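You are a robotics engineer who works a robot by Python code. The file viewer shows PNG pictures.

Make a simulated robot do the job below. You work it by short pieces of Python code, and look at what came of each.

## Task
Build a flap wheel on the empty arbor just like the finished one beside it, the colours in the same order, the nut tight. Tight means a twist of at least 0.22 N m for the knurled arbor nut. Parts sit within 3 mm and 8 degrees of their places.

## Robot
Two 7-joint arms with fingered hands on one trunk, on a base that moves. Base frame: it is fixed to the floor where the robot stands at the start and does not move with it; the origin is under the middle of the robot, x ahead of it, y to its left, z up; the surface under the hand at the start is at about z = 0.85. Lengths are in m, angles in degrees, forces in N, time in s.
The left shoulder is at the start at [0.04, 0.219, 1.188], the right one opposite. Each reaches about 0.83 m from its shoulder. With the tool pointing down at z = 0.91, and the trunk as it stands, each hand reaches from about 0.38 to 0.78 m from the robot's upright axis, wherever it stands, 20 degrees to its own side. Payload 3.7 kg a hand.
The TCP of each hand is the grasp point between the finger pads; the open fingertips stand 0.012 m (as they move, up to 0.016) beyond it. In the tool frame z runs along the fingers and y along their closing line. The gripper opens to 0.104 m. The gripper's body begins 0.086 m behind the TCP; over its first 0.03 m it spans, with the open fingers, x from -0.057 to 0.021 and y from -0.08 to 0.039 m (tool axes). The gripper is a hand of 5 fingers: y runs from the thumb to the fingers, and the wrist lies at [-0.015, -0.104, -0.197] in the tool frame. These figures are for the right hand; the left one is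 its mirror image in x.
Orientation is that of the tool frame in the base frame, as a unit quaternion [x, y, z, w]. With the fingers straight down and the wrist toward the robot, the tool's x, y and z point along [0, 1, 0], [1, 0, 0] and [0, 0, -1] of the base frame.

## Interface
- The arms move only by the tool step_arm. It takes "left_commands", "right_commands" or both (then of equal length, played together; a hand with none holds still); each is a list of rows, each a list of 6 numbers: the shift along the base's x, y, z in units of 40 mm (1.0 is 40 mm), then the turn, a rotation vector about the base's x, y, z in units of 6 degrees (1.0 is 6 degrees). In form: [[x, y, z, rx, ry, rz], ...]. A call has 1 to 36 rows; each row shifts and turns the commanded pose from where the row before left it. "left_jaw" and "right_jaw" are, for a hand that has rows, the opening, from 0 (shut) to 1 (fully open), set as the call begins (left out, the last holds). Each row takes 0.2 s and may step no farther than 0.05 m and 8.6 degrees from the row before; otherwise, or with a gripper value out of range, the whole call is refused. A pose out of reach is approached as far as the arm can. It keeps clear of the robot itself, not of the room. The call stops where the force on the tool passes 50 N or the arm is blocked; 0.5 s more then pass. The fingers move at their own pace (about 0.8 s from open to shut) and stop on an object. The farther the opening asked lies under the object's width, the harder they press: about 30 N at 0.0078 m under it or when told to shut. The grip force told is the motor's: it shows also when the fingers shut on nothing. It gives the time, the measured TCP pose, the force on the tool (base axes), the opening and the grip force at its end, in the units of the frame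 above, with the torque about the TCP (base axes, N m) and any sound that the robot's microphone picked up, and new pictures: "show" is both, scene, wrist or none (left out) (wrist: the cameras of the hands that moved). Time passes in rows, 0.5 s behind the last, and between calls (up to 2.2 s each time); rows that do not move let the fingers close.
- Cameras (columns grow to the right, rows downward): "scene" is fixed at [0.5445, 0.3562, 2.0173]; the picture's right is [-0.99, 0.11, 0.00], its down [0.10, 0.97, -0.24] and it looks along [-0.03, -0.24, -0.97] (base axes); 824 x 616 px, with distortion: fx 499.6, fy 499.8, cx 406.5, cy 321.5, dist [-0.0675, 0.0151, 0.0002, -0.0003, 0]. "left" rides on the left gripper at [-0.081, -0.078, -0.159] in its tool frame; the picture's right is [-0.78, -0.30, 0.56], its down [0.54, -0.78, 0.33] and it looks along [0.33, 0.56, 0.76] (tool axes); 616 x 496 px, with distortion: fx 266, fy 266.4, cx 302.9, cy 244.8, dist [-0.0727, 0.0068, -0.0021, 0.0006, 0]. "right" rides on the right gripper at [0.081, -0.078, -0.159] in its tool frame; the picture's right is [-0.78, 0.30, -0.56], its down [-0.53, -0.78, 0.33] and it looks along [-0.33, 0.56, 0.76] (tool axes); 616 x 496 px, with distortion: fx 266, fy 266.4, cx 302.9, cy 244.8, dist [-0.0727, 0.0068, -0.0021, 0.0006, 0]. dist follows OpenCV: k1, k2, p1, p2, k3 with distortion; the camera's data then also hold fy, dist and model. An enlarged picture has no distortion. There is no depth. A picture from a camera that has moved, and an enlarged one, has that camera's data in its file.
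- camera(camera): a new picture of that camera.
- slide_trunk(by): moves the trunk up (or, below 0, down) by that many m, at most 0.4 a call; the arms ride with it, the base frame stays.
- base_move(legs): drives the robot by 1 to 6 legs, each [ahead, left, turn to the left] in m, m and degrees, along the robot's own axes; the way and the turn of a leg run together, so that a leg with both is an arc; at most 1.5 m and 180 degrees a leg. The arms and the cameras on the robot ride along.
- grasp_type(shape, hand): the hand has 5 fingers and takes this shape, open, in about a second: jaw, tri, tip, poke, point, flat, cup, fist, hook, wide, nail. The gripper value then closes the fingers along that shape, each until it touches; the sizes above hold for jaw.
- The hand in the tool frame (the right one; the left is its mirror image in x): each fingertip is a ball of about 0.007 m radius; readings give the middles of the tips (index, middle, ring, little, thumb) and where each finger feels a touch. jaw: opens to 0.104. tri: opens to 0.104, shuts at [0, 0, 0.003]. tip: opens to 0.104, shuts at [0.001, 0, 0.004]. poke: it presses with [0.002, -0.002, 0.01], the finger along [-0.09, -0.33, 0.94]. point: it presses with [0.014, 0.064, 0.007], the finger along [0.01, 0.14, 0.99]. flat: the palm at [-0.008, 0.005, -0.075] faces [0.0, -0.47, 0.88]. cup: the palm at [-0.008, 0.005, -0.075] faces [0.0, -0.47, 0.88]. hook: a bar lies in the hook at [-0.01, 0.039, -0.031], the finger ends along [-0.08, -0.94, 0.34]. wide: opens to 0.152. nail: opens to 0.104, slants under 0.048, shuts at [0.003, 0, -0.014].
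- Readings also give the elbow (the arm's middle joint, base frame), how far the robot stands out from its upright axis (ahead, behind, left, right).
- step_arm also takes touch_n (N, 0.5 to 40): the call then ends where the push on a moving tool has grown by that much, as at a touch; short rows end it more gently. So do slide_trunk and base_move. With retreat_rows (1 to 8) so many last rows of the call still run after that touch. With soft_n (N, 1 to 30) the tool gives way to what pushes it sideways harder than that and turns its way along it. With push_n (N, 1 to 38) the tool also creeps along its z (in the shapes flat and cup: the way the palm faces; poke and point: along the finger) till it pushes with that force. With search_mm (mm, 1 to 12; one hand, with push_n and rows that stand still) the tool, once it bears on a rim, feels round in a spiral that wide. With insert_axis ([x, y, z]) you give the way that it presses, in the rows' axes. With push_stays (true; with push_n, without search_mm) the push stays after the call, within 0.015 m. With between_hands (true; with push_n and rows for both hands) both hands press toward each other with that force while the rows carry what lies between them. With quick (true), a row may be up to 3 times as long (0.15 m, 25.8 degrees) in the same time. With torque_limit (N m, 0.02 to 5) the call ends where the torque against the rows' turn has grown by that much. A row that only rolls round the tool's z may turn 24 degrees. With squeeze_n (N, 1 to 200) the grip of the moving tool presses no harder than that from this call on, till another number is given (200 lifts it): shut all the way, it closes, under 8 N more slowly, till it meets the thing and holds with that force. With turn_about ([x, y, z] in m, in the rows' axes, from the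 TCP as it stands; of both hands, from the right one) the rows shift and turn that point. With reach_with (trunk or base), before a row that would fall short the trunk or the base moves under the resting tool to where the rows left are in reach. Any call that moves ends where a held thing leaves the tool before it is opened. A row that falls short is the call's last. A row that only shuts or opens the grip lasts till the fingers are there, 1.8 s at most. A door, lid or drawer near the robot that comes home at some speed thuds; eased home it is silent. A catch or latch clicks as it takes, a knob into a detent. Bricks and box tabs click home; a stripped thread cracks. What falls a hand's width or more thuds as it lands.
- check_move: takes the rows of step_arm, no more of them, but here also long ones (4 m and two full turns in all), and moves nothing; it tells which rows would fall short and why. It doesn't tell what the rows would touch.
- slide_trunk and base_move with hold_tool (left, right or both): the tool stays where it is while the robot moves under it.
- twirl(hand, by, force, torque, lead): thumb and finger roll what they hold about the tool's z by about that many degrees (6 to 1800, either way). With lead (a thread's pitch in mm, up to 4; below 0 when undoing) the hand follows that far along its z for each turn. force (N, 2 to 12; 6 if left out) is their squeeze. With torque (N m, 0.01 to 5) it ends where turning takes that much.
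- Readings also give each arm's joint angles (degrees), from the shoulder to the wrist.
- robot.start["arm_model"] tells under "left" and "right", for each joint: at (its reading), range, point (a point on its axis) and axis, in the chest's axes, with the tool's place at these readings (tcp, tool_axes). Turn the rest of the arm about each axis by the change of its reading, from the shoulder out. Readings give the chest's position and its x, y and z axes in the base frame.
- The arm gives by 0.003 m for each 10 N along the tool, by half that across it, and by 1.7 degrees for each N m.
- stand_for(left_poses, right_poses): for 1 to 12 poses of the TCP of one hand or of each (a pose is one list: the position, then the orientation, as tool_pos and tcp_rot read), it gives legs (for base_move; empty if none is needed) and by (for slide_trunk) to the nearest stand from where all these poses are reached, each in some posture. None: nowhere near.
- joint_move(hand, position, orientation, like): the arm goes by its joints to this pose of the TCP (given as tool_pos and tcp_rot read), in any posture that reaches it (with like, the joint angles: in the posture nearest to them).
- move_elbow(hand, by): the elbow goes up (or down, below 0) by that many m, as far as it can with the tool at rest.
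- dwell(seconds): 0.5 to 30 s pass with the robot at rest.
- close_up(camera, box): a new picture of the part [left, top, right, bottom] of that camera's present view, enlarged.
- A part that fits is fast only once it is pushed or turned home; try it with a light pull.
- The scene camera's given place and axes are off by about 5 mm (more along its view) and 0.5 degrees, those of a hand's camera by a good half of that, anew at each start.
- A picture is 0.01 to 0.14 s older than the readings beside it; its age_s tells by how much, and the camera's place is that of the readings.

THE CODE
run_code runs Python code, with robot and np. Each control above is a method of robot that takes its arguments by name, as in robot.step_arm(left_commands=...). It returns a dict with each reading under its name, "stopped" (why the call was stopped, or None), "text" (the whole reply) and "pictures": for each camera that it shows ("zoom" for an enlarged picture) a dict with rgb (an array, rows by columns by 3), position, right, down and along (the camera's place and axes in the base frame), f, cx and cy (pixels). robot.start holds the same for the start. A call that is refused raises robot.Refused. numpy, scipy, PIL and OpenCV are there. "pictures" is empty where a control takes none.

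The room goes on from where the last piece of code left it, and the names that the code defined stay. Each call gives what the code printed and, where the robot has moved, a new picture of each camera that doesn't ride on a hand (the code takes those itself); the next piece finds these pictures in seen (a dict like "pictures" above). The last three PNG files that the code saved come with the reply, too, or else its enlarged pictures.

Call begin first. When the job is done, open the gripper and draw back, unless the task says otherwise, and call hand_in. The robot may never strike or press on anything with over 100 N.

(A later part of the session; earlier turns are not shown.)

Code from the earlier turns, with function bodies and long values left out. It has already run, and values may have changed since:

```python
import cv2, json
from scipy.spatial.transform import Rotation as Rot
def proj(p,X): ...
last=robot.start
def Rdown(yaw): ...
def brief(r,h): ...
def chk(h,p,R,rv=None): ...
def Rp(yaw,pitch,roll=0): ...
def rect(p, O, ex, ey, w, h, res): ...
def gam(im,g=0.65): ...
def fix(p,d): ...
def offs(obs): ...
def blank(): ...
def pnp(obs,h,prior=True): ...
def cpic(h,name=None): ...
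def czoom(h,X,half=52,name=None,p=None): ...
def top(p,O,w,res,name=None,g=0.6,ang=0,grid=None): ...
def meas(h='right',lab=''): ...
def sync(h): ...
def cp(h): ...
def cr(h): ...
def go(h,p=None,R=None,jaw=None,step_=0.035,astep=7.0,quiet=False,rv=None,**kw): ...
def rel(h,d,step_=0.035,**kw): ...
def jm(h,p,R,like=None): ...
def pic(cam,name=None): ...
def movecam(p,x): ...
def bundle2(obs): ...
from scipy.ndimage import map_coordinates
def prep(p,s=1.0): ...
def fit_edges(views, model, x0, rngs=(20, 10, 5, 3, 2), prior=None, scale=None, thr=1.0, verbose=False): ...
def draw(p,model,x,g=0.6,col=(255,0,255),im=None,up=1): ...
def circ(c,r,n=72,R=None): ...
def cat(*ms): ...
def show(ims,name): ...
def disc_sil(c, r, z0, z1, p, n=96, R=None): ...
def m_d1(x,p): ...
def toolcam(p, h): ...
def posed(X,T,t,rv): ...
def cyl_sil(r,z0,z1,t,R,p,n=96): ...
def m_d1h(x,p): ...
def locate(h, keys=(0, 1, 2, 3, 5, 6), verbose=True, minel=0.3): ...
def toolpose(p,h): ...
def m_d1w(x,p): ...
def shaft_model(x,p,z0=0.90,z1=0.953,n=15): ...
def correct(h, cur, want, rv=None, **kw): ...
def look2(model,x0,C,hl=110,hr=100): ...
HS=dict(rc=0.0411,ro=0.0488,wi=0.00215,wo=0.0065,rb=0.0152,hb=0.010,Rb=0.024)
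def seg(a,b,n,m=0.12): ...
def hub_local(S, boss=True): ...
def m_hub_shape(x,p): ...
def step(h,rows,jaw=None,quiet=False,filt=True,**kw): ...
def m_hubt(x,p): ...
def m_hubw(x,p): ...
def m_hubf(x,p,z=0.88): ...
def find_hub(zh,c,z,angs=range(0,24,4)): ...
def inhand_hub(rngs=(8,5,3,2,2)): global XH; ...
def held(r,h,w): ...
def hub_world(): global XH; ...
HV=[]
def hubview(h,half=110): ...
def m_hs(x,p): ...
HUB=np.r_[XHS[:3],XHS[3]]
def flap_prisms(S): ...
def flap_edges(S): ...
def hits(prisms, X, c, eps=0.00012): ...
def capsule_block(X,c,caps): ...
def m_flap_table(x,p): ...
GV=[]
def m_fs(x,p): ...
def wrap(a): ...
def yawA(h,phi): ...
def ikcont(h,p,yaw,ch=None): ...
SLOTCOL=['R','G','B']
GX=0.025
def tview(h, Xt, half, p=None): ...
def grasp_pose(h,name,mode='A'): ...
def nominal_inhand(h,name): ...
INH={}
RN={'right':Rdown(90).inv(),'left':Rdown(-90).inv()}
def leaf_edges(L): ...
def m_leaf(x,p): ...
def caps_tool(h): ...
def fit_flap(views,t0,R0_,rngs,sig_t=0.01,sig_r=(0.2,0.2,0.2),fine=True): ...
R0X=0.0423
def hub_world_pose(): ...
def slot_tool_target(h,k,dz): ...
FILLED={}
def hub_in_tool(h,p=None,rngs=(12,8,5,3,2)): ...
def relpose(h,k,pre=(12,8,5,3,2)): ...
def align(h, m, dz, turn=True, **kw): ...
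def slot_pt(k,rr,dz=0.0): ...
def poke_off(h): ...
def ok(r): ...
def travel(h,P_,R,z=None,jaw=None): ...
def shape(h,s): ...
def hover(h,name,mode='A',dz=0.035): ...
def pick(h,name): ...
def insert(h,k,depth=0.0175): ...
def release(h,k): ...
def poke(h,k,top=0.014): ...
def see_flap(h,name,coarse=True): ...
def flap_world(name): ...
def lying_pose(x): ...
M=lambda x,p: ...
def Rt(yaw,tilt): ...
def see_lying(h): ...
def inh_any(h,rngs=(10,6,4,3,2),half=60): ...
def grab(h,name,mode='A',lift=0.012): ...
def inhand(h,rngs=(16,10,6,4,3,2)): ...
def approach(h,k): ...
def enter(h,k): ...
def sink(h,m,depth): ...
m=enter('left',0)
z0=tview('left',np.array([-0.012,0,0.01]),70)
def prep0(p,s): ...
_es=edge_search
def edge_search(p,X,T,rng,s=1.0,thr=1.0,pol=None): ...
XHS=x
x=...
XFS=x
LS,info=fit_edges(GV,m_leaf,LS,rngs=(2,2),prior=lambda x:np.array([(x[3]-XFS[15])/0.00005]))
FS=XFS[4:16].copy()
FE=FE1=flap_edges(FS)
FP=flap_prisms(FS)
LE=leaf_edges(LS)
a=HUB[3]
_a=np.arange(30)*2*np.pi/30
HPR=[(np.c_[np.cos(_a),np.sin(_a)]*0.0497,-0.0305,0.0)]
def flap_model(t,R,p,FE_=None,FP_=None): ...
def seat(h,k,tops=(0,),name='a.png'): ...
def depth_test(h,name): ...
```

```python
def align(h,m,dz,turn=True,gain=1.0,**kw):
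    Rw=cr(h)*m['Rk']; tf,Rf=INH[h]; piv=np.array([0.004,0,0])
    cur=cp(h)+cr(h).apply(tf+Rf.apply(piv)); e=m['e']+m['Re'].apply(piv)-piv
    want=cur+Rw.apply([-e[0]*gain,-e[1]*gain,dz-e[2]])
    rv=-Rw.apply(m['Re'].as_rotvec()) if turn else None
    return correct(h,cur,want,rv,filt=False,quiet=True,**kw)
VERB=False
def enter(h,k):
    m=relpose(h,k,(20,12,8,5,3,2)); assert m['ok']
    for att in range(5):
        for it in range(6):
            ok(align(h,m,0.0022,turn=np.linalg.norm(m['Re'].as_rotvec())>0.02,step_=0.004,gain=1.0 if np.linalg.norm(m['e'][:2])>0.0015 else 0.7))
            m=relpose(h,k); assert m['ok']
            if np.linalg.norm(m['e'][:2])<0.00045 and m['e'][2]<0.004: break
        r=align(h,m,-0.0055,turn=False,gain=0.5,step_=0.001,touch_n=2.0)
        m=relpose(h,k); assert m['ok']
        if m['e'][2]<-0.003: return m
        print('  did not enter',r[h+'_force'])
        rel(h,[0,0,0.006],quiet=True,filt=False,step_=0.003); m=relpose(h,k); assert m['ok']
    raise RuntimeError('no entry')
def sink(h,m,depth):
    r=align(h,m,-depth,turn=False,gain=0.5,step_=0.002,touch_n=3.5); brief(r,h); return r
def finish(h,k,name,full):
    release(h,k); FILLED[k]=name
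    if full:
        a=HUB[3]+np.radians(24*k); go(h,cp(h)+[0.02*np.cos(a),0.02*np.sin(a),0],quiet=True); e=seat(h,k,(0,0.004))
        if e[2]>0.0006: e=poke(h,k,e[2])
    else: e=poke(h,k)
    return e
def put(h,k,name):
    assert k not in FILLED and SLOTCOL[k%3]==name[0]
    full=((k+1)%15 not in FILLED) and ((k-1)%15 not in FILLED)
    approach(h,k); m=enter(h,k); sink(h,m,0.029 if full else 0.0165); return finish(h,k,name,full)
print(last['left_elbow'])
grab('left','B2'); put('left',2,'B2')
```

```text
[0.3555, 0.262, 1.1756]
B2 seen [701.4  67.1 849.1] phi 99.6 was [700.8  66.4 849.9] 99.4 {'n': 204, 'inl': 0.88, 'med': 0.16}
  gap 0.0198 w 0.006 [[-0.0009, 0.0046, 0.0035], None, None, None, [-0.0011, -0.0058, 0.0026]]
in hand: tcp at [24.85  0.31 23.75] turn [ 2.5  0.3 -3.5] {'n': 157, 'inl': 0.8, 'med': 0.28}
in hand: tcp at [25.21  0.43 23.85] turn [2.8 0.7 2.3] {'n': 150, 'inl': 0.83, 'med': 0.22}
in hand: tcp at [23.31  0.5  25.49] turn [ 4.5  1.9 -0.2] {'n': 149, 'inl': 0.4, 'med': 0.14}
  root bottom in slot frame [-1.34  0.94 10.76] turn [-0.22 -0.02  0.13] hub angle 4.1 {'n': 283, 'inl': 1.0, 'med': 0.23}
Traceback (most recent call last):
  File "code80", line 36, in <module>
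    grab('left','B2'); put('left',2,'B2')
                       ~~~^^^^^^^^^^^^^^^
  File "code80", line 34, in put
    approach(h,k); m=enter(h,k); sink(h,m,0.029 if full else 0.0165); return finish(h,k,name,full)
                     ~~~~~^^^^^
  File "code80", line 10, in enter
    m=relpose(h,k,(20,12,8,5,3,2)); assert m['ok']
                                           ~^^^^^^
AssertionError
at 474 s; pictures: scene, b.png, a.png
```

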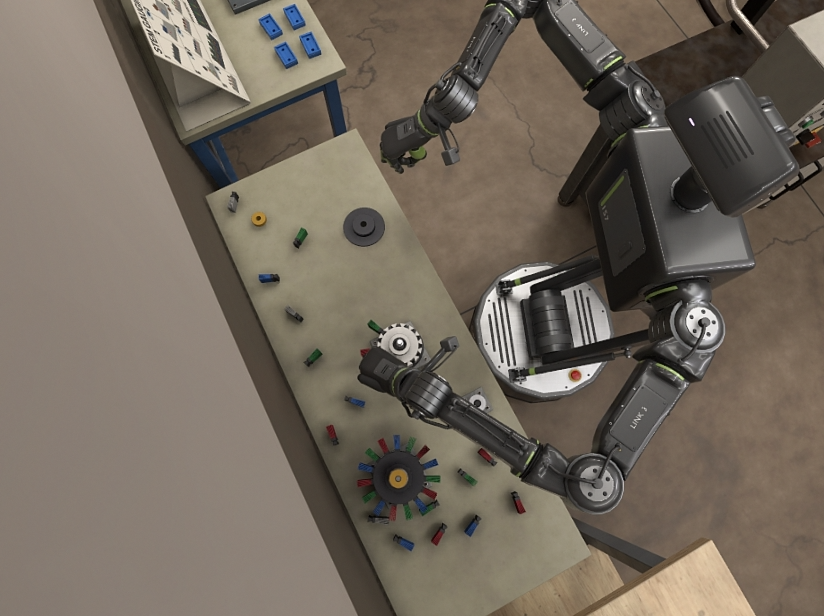

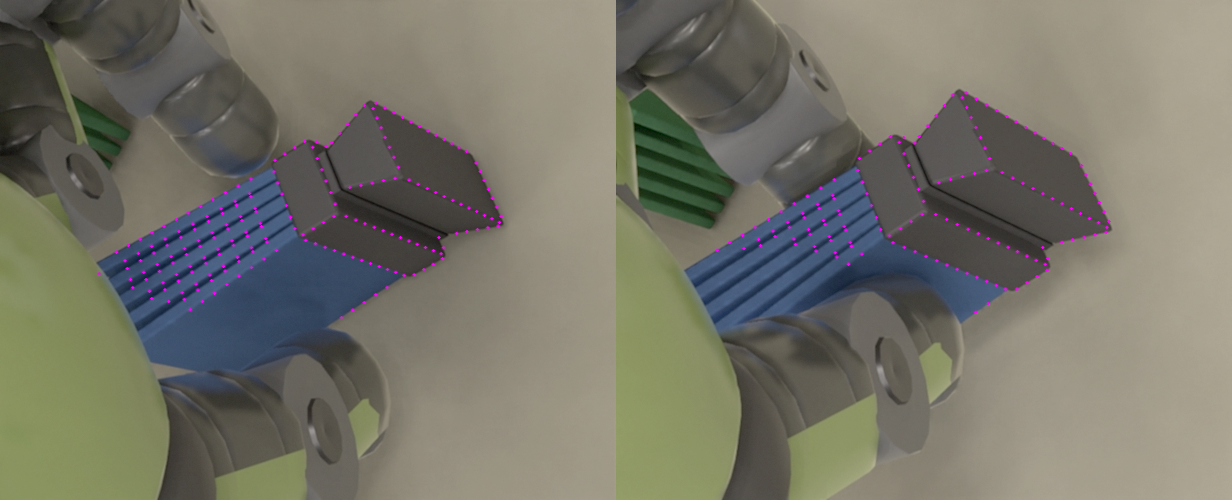

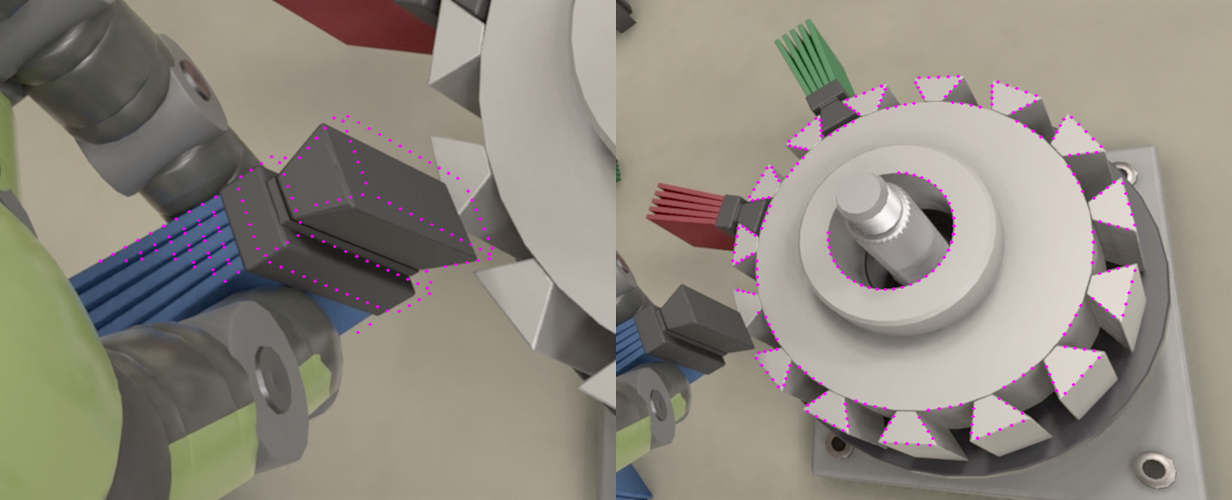

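```python
def grad_imgs(p,s):
    key='_gr%g'%s
    if key not in p:
        g=prep(p,s); p[key]=(cv2.Sobel(g,cv2.CV_32F,1,0,ksize=3)/8,cv2.Sobel(g,cv2.CV_32F,0,1,ksize=3)/8)
    return p[key]
def coarse(z,t0,R0_,piv,shift=70,yaws=range(-9,10,3),rolls=(-4,0,4),pitches=(-4,0,4)):
    # best picture shift for each trial turn, by edge strength along the model's outline
    gx,gy=grad_imgs(z,2.0); H,W=gx.shape[:2]; ds=np.arange(-shift,shift+1,3); DX,DY=np.meshgrid(ds,ds); DX=DX.ravel(); DY=DY.ravel(); out=[]
    for yw in yaws:
      for rl in rolls:
        for pt in pitches:
            R1=R0_*Rot.from_euler('zxy',[yw,rl,pt],degrees=True); t1=t0+R0_.apply(piv)-R1.apply(piv)
            X,T,vis=flap_model(t1,R1,z,FE1); X=X[vis]; T=T[vis]
            u=proj(z,X); d=proj(z,X+T*1e-4)-u; d/=np.linalg.norm(d,axis=1,keepdims=True); n=np.c_[d[:,1],-d[:,0]]
            xi=np.clip(np.round(u[:,0][None]+DX[:,None]).astype(int),0,W-1); yi=np.clip(np.round(u[:,1][None]+DY[:,None]).astype(int),0,H-1)
            gn=gx[yi,xi]*n[None,:,0:1]+gy[yi,xi]*n[None,:,1:2]; gt=gx[yi,xi]*d[None,:,0:1]+gy[yi,xi]*d[None,:,1:2]
            m=np.sqrt((gn**2).mean(-1))-np.sqrt((gt**2).mean(-1)); sc=np.clip(m,0,3.0).mean(1); i=sc.argmax()
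            c=X.mean(0); dist=np.dot(c-z['position'],z['along']); sh=(DX[i]*z['right']+DY[i]*z['down'])*dist/z['f']
            v=(c-z['position'])/dist; ny=R1.apply([0,1,0]); sh=sh-v*np.dot(sh,ny)/np.dot(v,ny)*0.5
            out.append((sc[i],t1+sh,R1))
    out.sort(key=lambda o:-o[0]); return out
def inhand(h,rngs=(8,5,3,2)):
    t0,R0_=INH[h]; z=tview(h,t0+R0_.apply([0.018,0,0.015]),52)
    best=fit_flap([z],t0,R0_,rngs,0.002,(0.1,0.1,0.1))
    if best[2]['inl']<0.72:
        for sc,t1,R1 in coarse(z,t0,R0_,np.array([GX,0,0.02]))[:5]:
            res=fit_flap([z],t1,R1,(8,5,3,2),0.003,(0.1,0.1,0.1))
            if res[2]['inl']>best[2]['inl']: best=res
            if best[2]['inl']>0.72: break
    t,R,info,ims=best
    print('in hand: tcp at',(R.inv().apply(-t)*1000).round(1),'turn',np.degrees((RN[h].inv()*R).as_rotvec()).round(1),info['inl'],end=' | ')
    if info['inl']>0.5: INH[h]=(t,R)
    return info,ims[0]
def relpose(h,k,pre=(12,8,5,3,2)):
    p=cpic(h); i1,im1=inhand(h); t,R,i2,im2=hub_in_tool(h,p,pre)
    Rk=R*Rot.from_euler('z',24*k,degrees=True); tf,Rf=INH[h]
    e=Rk.inv().apply(tf-t)-[R0X,0,0]; Re=Rk.inv()*Rf
    ex=(cr(h)*R).apply([1,0,0]); ha=np.arctan2(ex[1],ex[0])
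    if i2['inl']>0.5: HUB[3]=ha
    print('root',(e*1000).round(2),'turn',np.degrees(Re.as_rotvec()).round(1),'hub %.1f'%np.degrees(ha),i2['inl'])
    show([im1,im2],'a.png')
    return dict(e=e,Re=Re,t=t,Rk=Rk,ok=i1['inl']>0.55 and i2['inl']>0.5)
m=relpose('left',2); print(last['left_fingertips'],last['left_touch'],last['left_finger_force'])
```

```text
in hand: tcp at [21.8 -0.5 23.5] turn [ 2.   1.6 -0.3] 0.77 | root [ 1.79  2.57 11.46] turn [-0.9  0.8 -2.4] hub 4.1 1.0
[[-0.0009, 0.0087, 0.0043], [0.0077, -0.0023, -0.059], [0.0244, -0.0039, -0.0657], [0.0365, -0.006, -0.0709], [-0.0009, -0.011, 0.0031]] [[-0.0009, 0.0036, 0.0039], None, None, None, [0.0004, -0.0058, 0.0029]] 9.5
at 474 s; pictures: a.png
```

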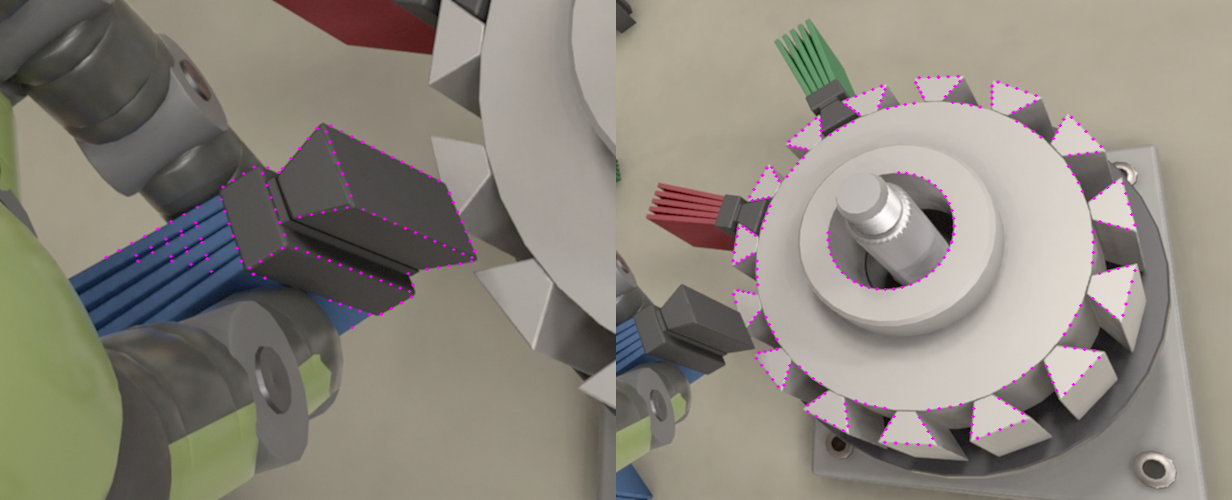

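```python
m=enter('left',2); sink('left',m,0.029); finish('left',2,'B2',True)
```

```text
in hand: tcp at [21.7 -0.4 23.6] turn [ 2.1  1.6 -0.3] 0.76 | root [ 1.84  2.52 11.33] turn [-0.9  0.8 -2.4] hub 4.1 1.0
in hand: tcp at [21.8 -0.5 23.5] turn [ 2.   1.6 -0.4] 0.78 | root [-0.25 -0.8   2.84] turn [-0.2  0.  -0.3] hub 4.3 0.99
in hand: tcp at [21.8 -0.5 23.5] turn [ 2.   1.6 -0.4] 0.78 | root [ 0.1  -0.78  1.54] turn [-0.2 -0.1 -0.3] hub 4.3 0.99
in hand: tcp at [21.8 -0.5 23.5] turn [ 2.   1.6 -0.4] 0.75 | root [ 0.46 -0.94  2.46] turn [-0.1  0.   0.2] hub 3.8 0.99
in hand: tcp at [21.8 -0.5 23.5] turn [ 2.   1.6 -0.4] 0.77 | root [-0.03 -0.16  2.24] turn [-0.1 -0.   0.2] hub 3.9 0.99
in hand: tcp at [21.7 -0.4 23.9] turn [-0.3  1.1  0.8] 0.7 | root [ 0.   -0.99 -5.57] turn [-2.4 -0.5  1.3] hub 3.8 0.98
t=481.0 left pos [0.5772 0.198  0.9287] yaw -37.2 z [ 0.047  0.001 -0.999] F [0.6, 0.5, 0.2] M [0.02, 0.02, 0.0] w 0.0046 ff 9.8 stop: None
  seat: root top [ 1.24 -0.17 -0.28] turn [-0.8  4.8 -0.2] {'n': 193, 'inl': 0.95, 'med': 0.14} hub 6.1
at 486 s; pictures: scene, a.png
```

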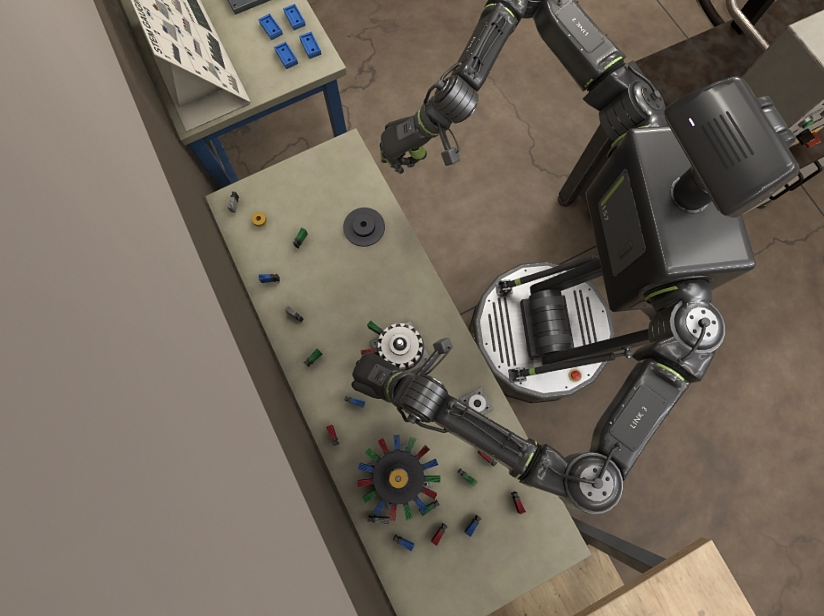

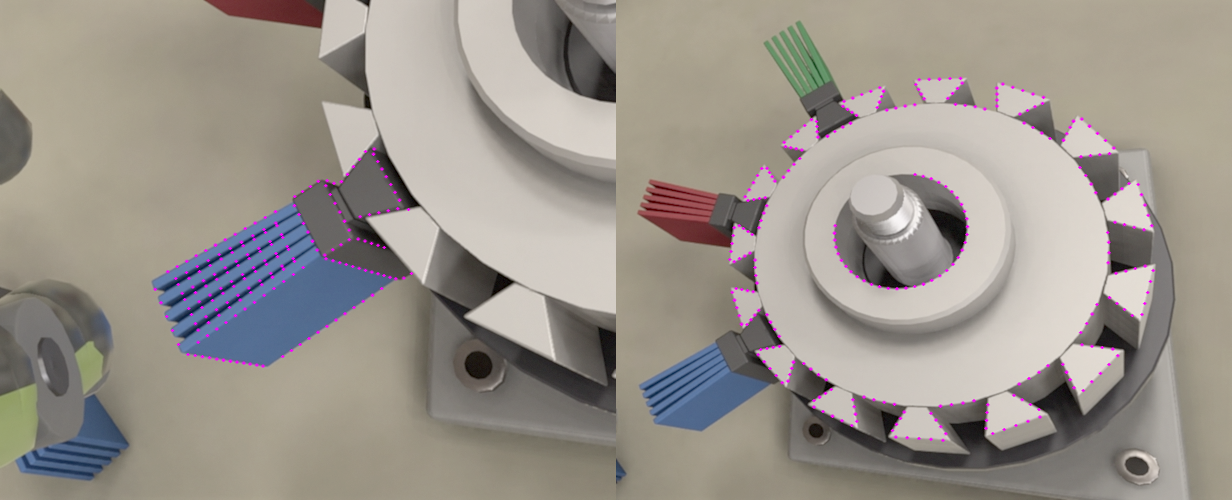

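```python
travel('left',[0.45,0.26,1.02],Rdown(-35),jaw=0.24)
sync('right'); shape('right','tip'); go('right',[0.49,-0.06,1.03],Rp(35,55),jaw=0.1,quiet=True)
ims=[]
for y in (None,90):
    pr=cpic('right'); d=cp('left')-pr['position']; az=np.degrees(np.arctan2(d[1],d[0]))
    ok(go('left',None,Rdown(az-90 if y is None else az),quiet=True))
    C=cp('left')+[0,0,0.045]; z=czoom('right',C,130)
    ex=np.array([np.sin(np.radians(az)),-np.cos(np.radians(az)),0])
    im=gam(rect(z,C,ex,[0,0,1],0.16,0.14,0.00025)).copy()
    for i in range(-7,8):
        for j in range(-1,11):
            cv2.circle(im,(320+i*40,280+180-j*40),3 if i==j==0 else 1,(255,255,0),-1)
    ims.append(im)
show(ims,'a.png')
go('right',[0.50,-0.22,1.05],Rdown(0),quiet=True);
```

```text
at 499 s; pictures: scene, a.png
```

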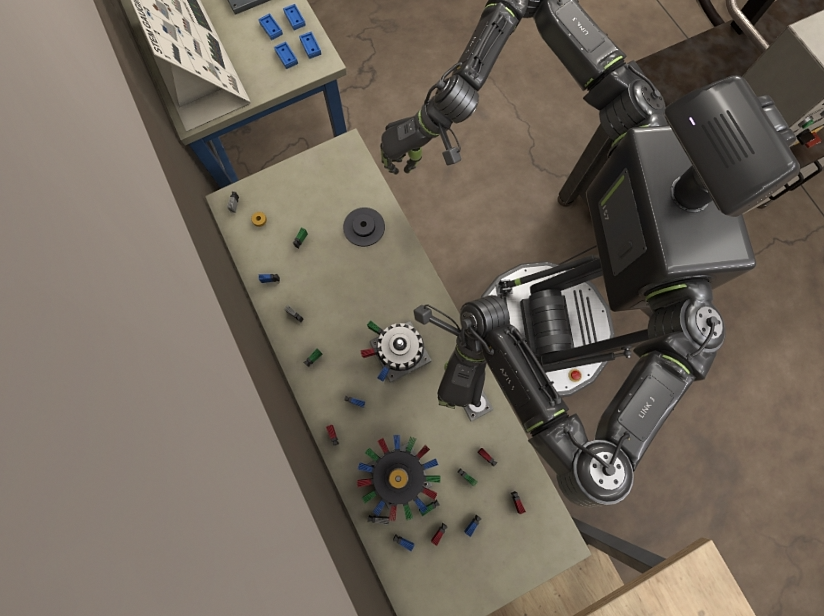

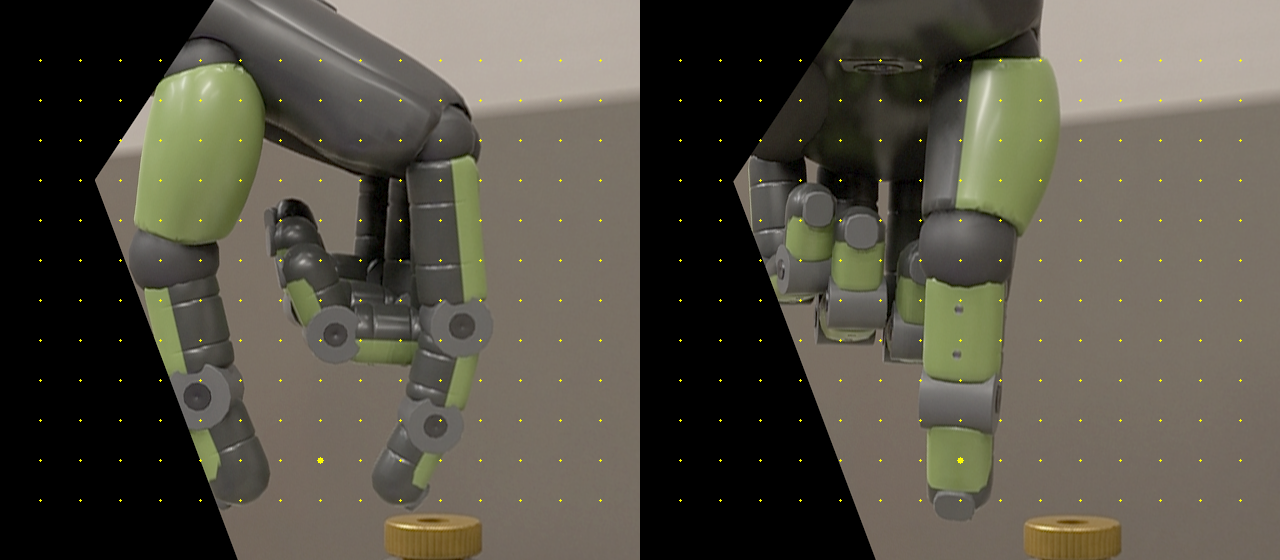

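```python
PATC=np.array([0.571,0.426])
def hand_spheres(h,extra=0.0):
    s=[]
    def chain(pts):
        for a,b in zip(pts[:-1],pts[1:]):
            for t in np.linspace(0,1,6): s.append(np.array(a)*(1-t)+np.array(b)*t)
    e=extra*1000
    chain([(0,-20-e,-3,9),(0,-30-e,16,10),(0,-36-e/2,52,12),(-7,-30,75,17),(-7,-28,100,17)])
    chain([(0,20+e,-4,7),(-2,28+e,9,7.5),(-3,35+e/2,33,8.5),(-7,32,78,10)])
    for x,hh in ((10,31),(27,37),(45,47)): chain([(x,-5,hh+18,8),(x,3,hh,8),(x,32,hh+3,9),(x,28,78,10)])
    chain([(20,15,90,25),(20,-40,120,35),(15,-104,197,45)]); s.append(np.array([-81,-78,165,28]))
    s=np.array(s)/1000; s[:,2]*=-1
    if h=='right': s[:,0]*=-1
    return s
def wheel_clear(h,P_,R,c=PATC,extra=0.0):
    s=hand_spheres(h,extra); X=R.apply(s[:,:3])+P_; rr=np.linalg.norm(X[:,:2]-c,axis=1); best=1
    for r_,z0,z1 in ((0.089,0.901,0.937),(0.054,0.90,0.942),(0.03,0.86,0.958),(0.019,0.86,0.98)):
        d=np.hypot(np.maximum(rr-r_,0),np.maximum(np.maximum(z0-X[:,2],X[:,2]-z1),0))-s[:,3]; best=min(best,d.min())
    return best
for k in ('G4','R5','B5','R2','B3','G5','B4','R3'):
    print(k,[(md,round(min(wheel_clear('left',grasp_pose('left',k,md)[0]+[0,0,dz],grasp_pose('left',k,md)[1],extra=0.003) for dz in (0,0.02,0.04))*1000)) for md in 'AB'])
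pick('left','G4')
```

```text
G4 [('A', 31), ('B', 17)]
R5 [('A', 20), ('B', 17)]
B5 [('A', 10), ('B', -6)]
R2 [('A', 53), ('B', 38)]
B3 [('A', 38), ('B', 55)]
G5 [('A', -10), ('B', -14)]
B4 [('A', 57), ('B', 50)]
R3 [('A', 51), ('B', 70)]
G4 seen [434.5 430.1 847.9] phi 135.2 was [439.1 429.9 850. ] 136.4 {'n': 193, 'inl': 0.85, 'med': 0.17}
G4 seen [434.8 430.1 848.1] phi 135.2 was [434.5 430.1 847.9] 135.2 {'n': 209, 'inl': 0.85, 'med': 0.18}
  gap 0.0207 w 0.0044 [[-0.0011, 0.0052, 0.0041], None, None, None, [0.0007, -0.0059, 0.0025]]
in hand: tcp at [24.7  0.8 25.3] turn [ 3.1  1.8 -5.1] 0.81 | in hand: tcp at [25.4  1.  25.3] turn [ 3.8  2.3 -0. ] 0.82 |
at 512 s; pictures: scene, b.png
```

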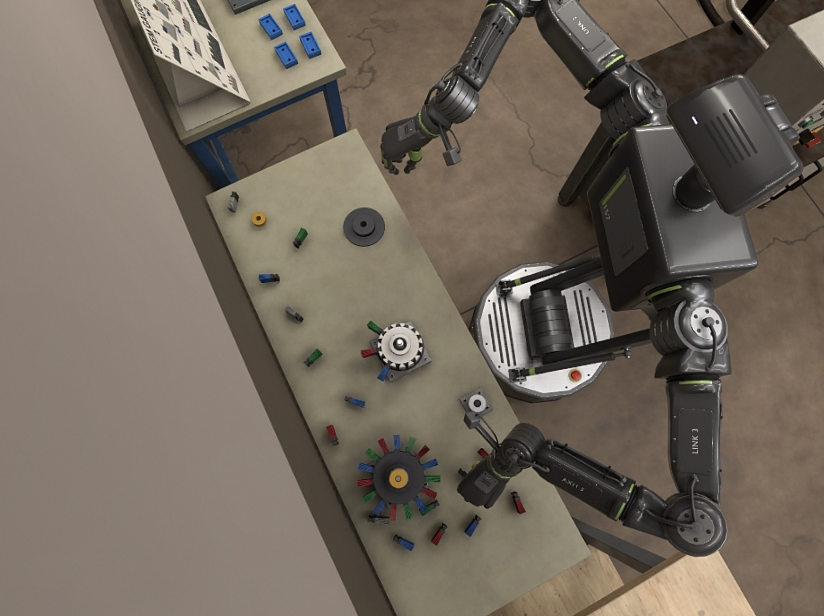

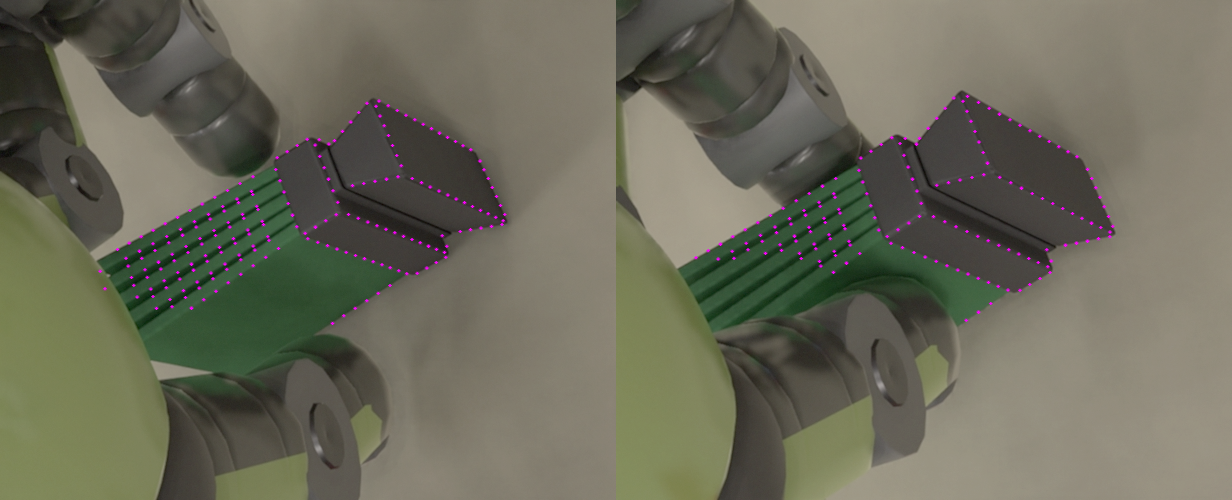

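```python
approach('left',1); m=enter('left',1); sink('left',m,0.0175)
z0=tview('left',np.array([-0.005,0,0.01]),75); show([gam(z0['rgb'])],'b.png'); print(last['left_touch'])
```

```text
in hand: tcp at [26.1 -0.3 23.5] turn [ 2.4  1.  -0.1] 0.8 | root [ 0.03  1.05 11.49] turn [-1.3 -1.   0.1] hub 5.9 0.99
in hand: tcp at [26.2 -0.3 23.4] turn [ 2.4  0.9 -0.1] 0.79 | root [-0.03  1.23  4.1 ] turn [-0.2 -0.3 -0.2] hub 6.2 0.99
in hand: tcp at [26.2 -0.3 23.5] turn [ 2.4  0.9 -0.1] 0.8 | root [1.34 0.49 2.63] turn [-0.2 -0.3 -0.3] hub 6.2 0.99
in hand: tcp at [26.2 -0.3 23.4] turn [ 2.4  0.9 -0. ] 0.81 | root [-0.86 -0.15  2.24] turn [-0.2 -0.3 -0.2] hub 6.2 0.99
in hand: tcp at [26.2 -0.3 23.5] turn [ 2.4  1.  -0.2] 0.79 | root [-0.45 -0.09  2.06] turn [-0.2 -0.3 -0.3] hub 6.2 0.99
in hand: tcp at [26.2 -0.3 23.5] turn [ 2.4  0.9 -0.1] 0.79 | root [-0.38 -0.16  1.92] turn [-0.2 -0.3 -0.3] hub 6.2 0.99
in hand: tcp at [26.1 -0.2 23.7] turn [ 2.3  1.3 -0.1] 0.73 | root [-0.29 -0.03 -5.19] turn [-0.3 -0.  -0.2] hub 6.2 0.99
t=528.2 left pos [0.5974 0.1792 0.9426] yaw -60.1 z [ 0.043 -0.028 -0.999] F [1.0, -0.5, -0.4] M [-0.01, 0.0, 0.03] w 0.004 ff 9.7 stop: None
[[-0.0022, 0.0053, 0.0041], None, None, None, [-0.001, -0.0067, 0.0038]]
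at 528 s; pictures: scene, a.png, b.png
```

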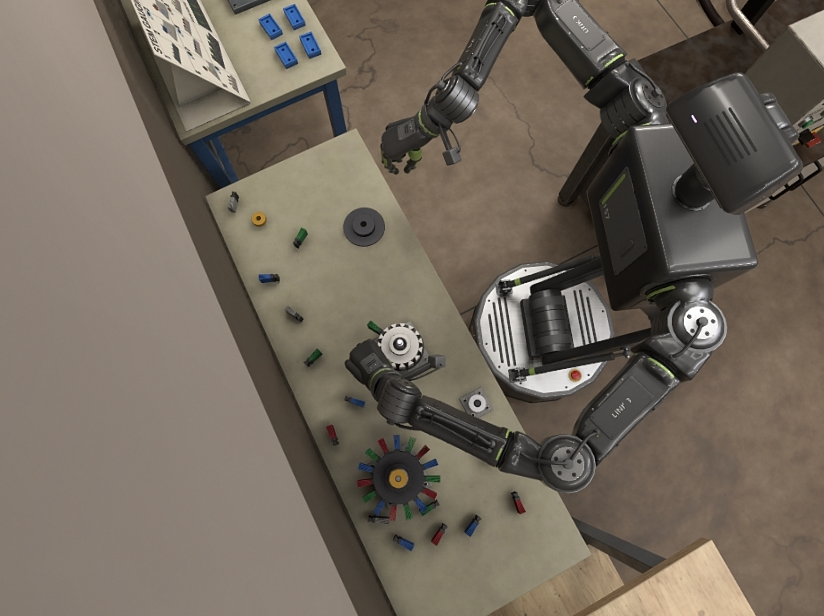

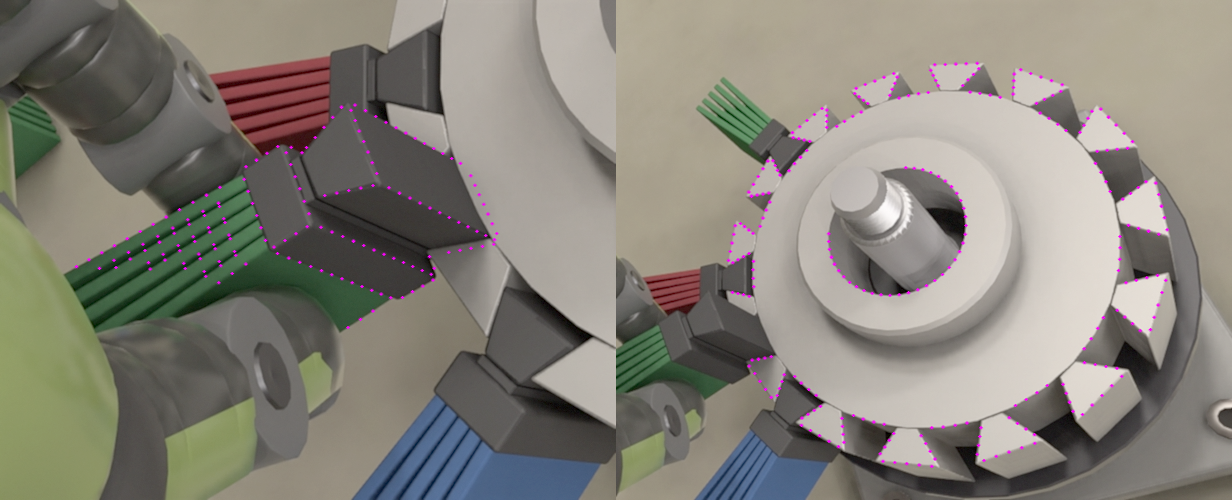

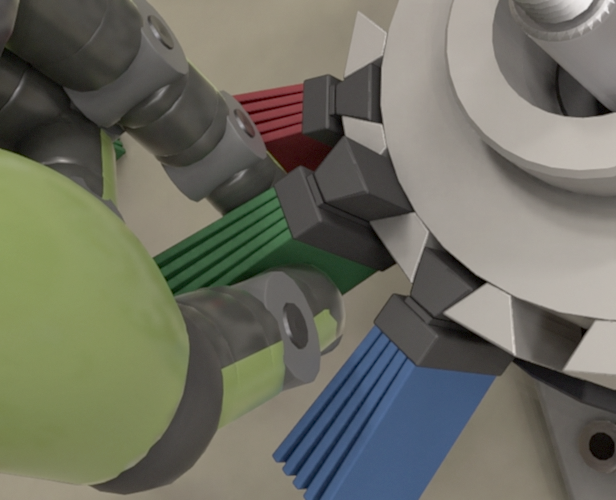

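```python
e=finish('left',1,'G4',False)
```

```text
tip [45.9  2.8  7.7] True
  seat: root top [ 1.18 -0.18 -0.73] turn [-0.7  2.5 -0.2] {'n': 194, 'inl': 0.91, 'med': 0.13} hub 7.5
at 542 s; pictures: scene, a.png
```

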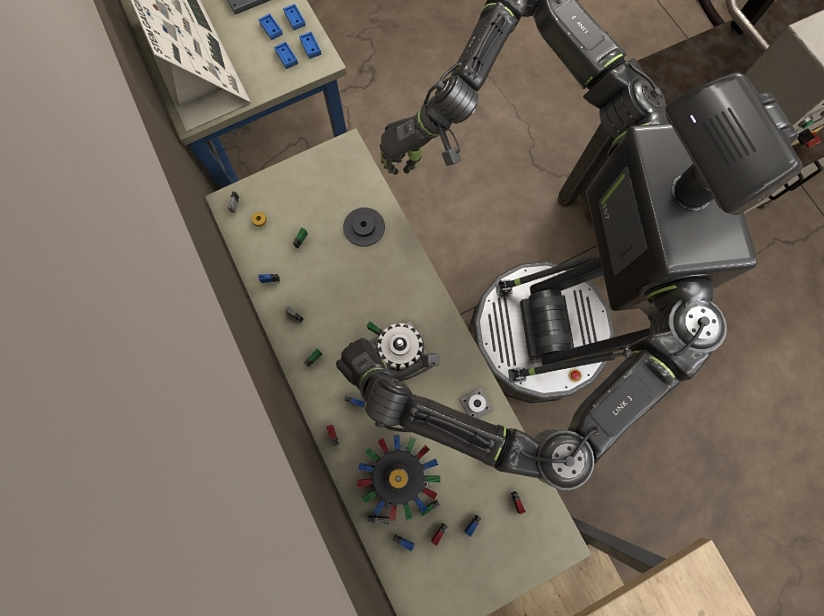

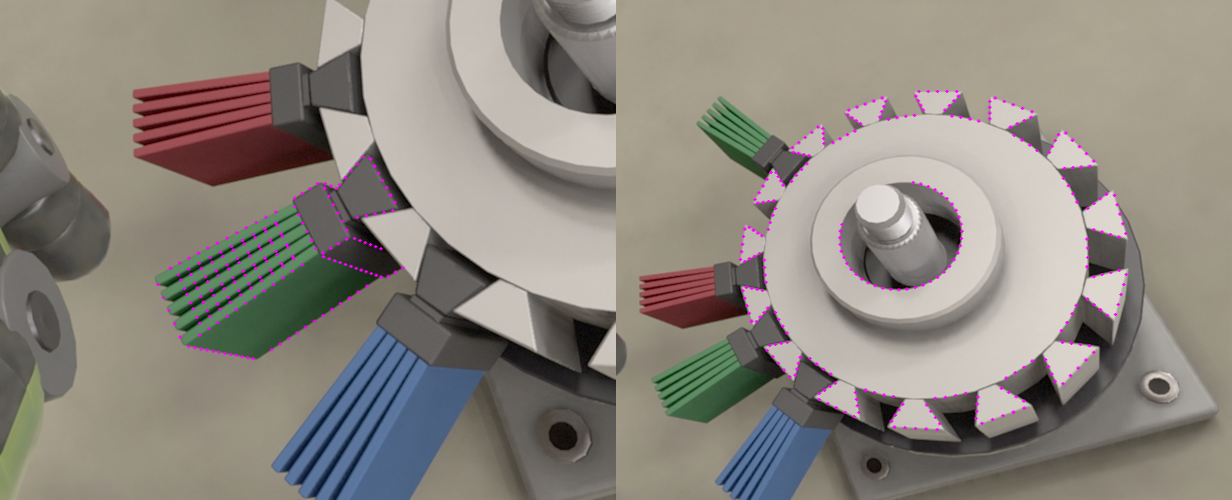

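```python
pick('left','R4'); print(last['left_elbow']); put('left',6,'R4')
```

```text
R4 seen [320.7 490.1 847.5] phi 104.8 was [324.5 489.7 850. ] 104.5 {'n': 189, 'inl': 0.86, 'med': 0.17}
R4 seen [320.1 489.8 849.1] phi 104.7 was [320.7 490.1 847.5] 104.8 {'n': 211, 'inl': 0.86, 'med': 0.21}
  gap 0.0199 w 0.0079 [[0.0003, 0.0063, 0.0044], None, None, None, [0.0, -0.005, 0.0025]]
in hand: tcp at [24.8  1.4 23.1] turn [ 1.5 -0.2 -2.2] 0.82 | in hand: tcp at [25.1  1.6 23.3] turn [1.6 0.1 0.1] 0.82 | [-0.066, 0.5186, 1.1874]
in hand: tcp at [22.1  2.  24.7] turn [ 2.4  1.8 -2.4] 0.79 | root [1.53 0.66 9.92] turn [ 0.7  1.6 -2.3] hub 7.3 0.98
in hand: tcp at [22.2  1.9 24.6] turn [ 2.5  2.  -2.5] 0.75 | root [-0.83 -0.17  2.89] turn [ 0.3  0.4 -0.1] hub 7.3 0.97
in hand: tcp at [22.1  2.  24.6] turn [ 2.5  1.8 -2.4] 0.75 | root [-0.63 -0.89  1.87] turn [0.3 0.3 0. ] hub 7.3 0.97
in hand: tcp at [22.3  1.9 24.4] turn [ 2.5  1.5 -2.2] 0.76 | root [0.48 0.5  3.3 ] turn [0.3 0.  0.2] hub 7.3 0.96
in hand: tcp at [22.1  2.  24.7] turn [ 2.5  1.8 -2.4] 0.73 | root [0.49 0.04 2.2 ] turn [0.3 0.3 0. ] hub 7.4 0.96
in hand: tcp at [22.3  1.8 24.4] turn [ 2.5  1.5 -2.3] 0.79 | root [-0.19  0.86  2.35] turn [0.2 0.  0.2] hub 7.4 0.96
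in hand: tcp at [22.3  1.8 24.4] turn [ 2.4  1.5 -2.3] 0.79 | root [-0.3   1.03  2.33] turn [0.3 0.  0.2] hub 7.3 0.97
in hand: tcp at [22.   2.1 24.8] turn [ 2.6  1.6 -2.3] 0.74 | root [ 0.54 -0.91 -5.81] turn [0.4 0.1 0.1] hub 7.4 0.97
t=573.6 left pos [0.4816 0.1746 0.9318] yaw 63.8 z [-0.008  0.047 -0.999] F [0.4, 0.9, -0.1] M [0.0, -0.02, 0.03] w 0.0078 ff 10.1 stop: None
  seat: root top [ 1.26  0.02 -0.06] turn [-0.8  5.7  0.6] {'n': 192, 'inl': 0.88, 'med': 0.12} hub 8.1
at 578 s; pictures: scene, b.png, a.png
```

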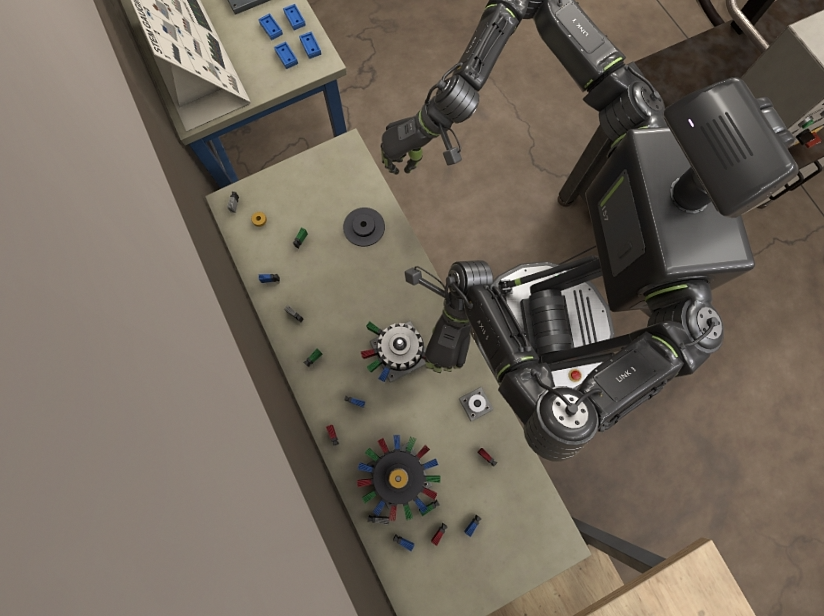

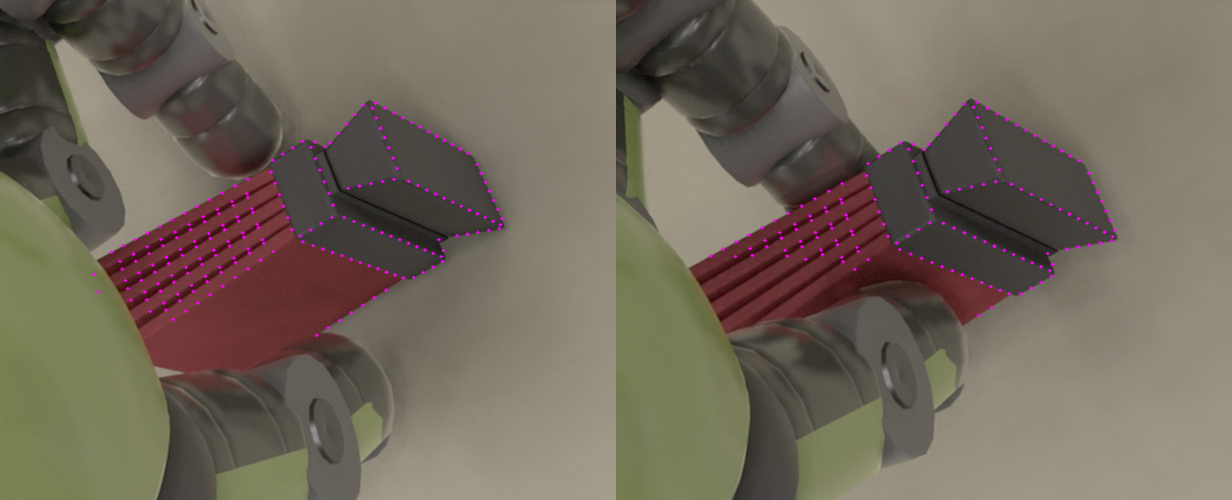

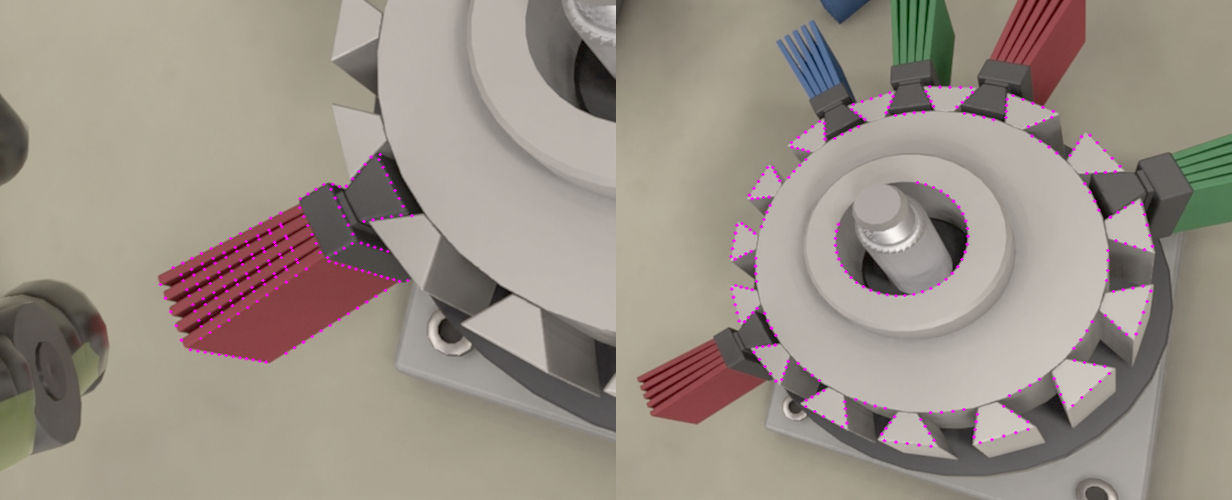

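```python
GZ=0.023
pick('left','B4'); put('left',14,'B4')
```

```text
B4 seen [405.1 531.  848.4] phi 48.8 was [407.5 529.  850. ] 48.8 {'n': 206, 'inl': 0.9, 'med': 0.11}
B4 seen [405.  531.6 848.2] phi 48.9 was [405.1 531.  848.4] 48.8 {'n': 207, 'inl': 0.88, 'med': 0.17}
  gap 0.0214 w 0.0093 [[-0.0013, 0.0038, 0.0037], None, None, None, [-0.0007, -0.0072, 0.0018]]
in hand: tcp at [24.4 -0.7 22.3] turn [ 0.8 -0.2 -2.6] 0.8 | in hand: tcp at [24.3 -0.6 22.3] turn [ 0.8 -0.1 -2.7] 0.8 | in hand: tcp at [23.7  0.6 22.7] turn [ 4.1 -0.5 -2.3] 0.77 | root [-0.43  1.36 11.36] turn [ 3.3 -0.3  0.2] hub 8.2 0.99
in hand: tcp at [23.8  0.5 22.5] turn [ 4.1 -0.6 -2.3] 0.8 | root [ 2.23 -1.09  3.27] turn [-0.2 -0.2  0.2] hub 8.0 1.0
in hand: tcp at [23.8  0.5 22.6] turn [ 4.1 -0.4 -2.4] 0.81 | root [-0.18  0.41  1.66] turn [ 0.  -0.1  0.1] hub 8.0 1.0
in hand: tcp at [23.8  0.5 22.6] turn [ 4.1 -0.5 -2.3] 0.8 | root [0.26 0.16 2.4 ] turn [-0.  -0.2  0.2] hub 7.9 1.0
in hand: tcp at [23.7 -0.2 22.1] turn [ 4.6  3.6 -1.9] 0.8 | root [-1.14  0.96 -0.92] turn [0.4 4.  0.4] hub 7.9 1.0
  did not enter [-0.2, -0.8, 1.1]
in hand: tcp at [24.  -0.  22.7] turn [ 4.1  0.  -1.8] 0.8 | root [-1.44  1.25  4.21] turn [0.  0.5 0.7] hub 7.9 1.0
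in hand: tcp at [24.  -0.1 22.5] turn [ 4.1 -0.1 -1.8] 0.81 | root [ 0.77 -1.02  2.88] turn [0.  0.4 0.7] hub 8.0 1.0
in hand: tcp at [24.  -0.  22.6] turn [ 4.1 -0.  -1.7] 0.81 | root [0.46 0.38 2.5 ] turn [0.1 0.4 0.8] hub 7.9 1.0
in hand: tcp at [23.9  0.  22.7] turn [ 4.1 -0.  -1.8] 0.81 | root [ 0.6  -0.14  2.16] turn [0.  0.5 0.7] hub 8.0 1.0
in hand: tcp at [24.  -0.  22.6] turn [ 4.1 -0.  -1.8] 0.78 | root [ 0.15 -0.59  1.86] turn [0.  0.5 0.7] hub 8.0 1.0
in hand: tcp at [23.9  0.1 22.7] turn [ 4.1  0.  -1.8] 0.81 | root [-0.24  0.34  1.45] turn [0.1 0.5 0.6] hub 8.0 1.0
in hand: tcp at [24.1 -0.1 22.5] turn [2.  0.1 2. ] 0.77 | root [-0.28 -0.89 -4.73] turn [-2.1  0.6  4.5] hub 8.0 1.0
t=616.8 left pos [0.6038 0.1266 0.9412] yaw -103.3 z [-0.024 -0.07  -0.997] F [-0.1, 0.3, 0.0] M [0.01, 0.02, 0.01] w 0.0074 ff 10.3 stop: None
  tip [45.8  6.8 17.7] True
  seat: root top [ 3.29 -0.75  5.77] turn [-1.6  7.7  0.1] {'n': 200, 'inl': 0.94, 'med': 0.19} hub 8.8
at 630 s; pictures: scene, b.png, a.png
```

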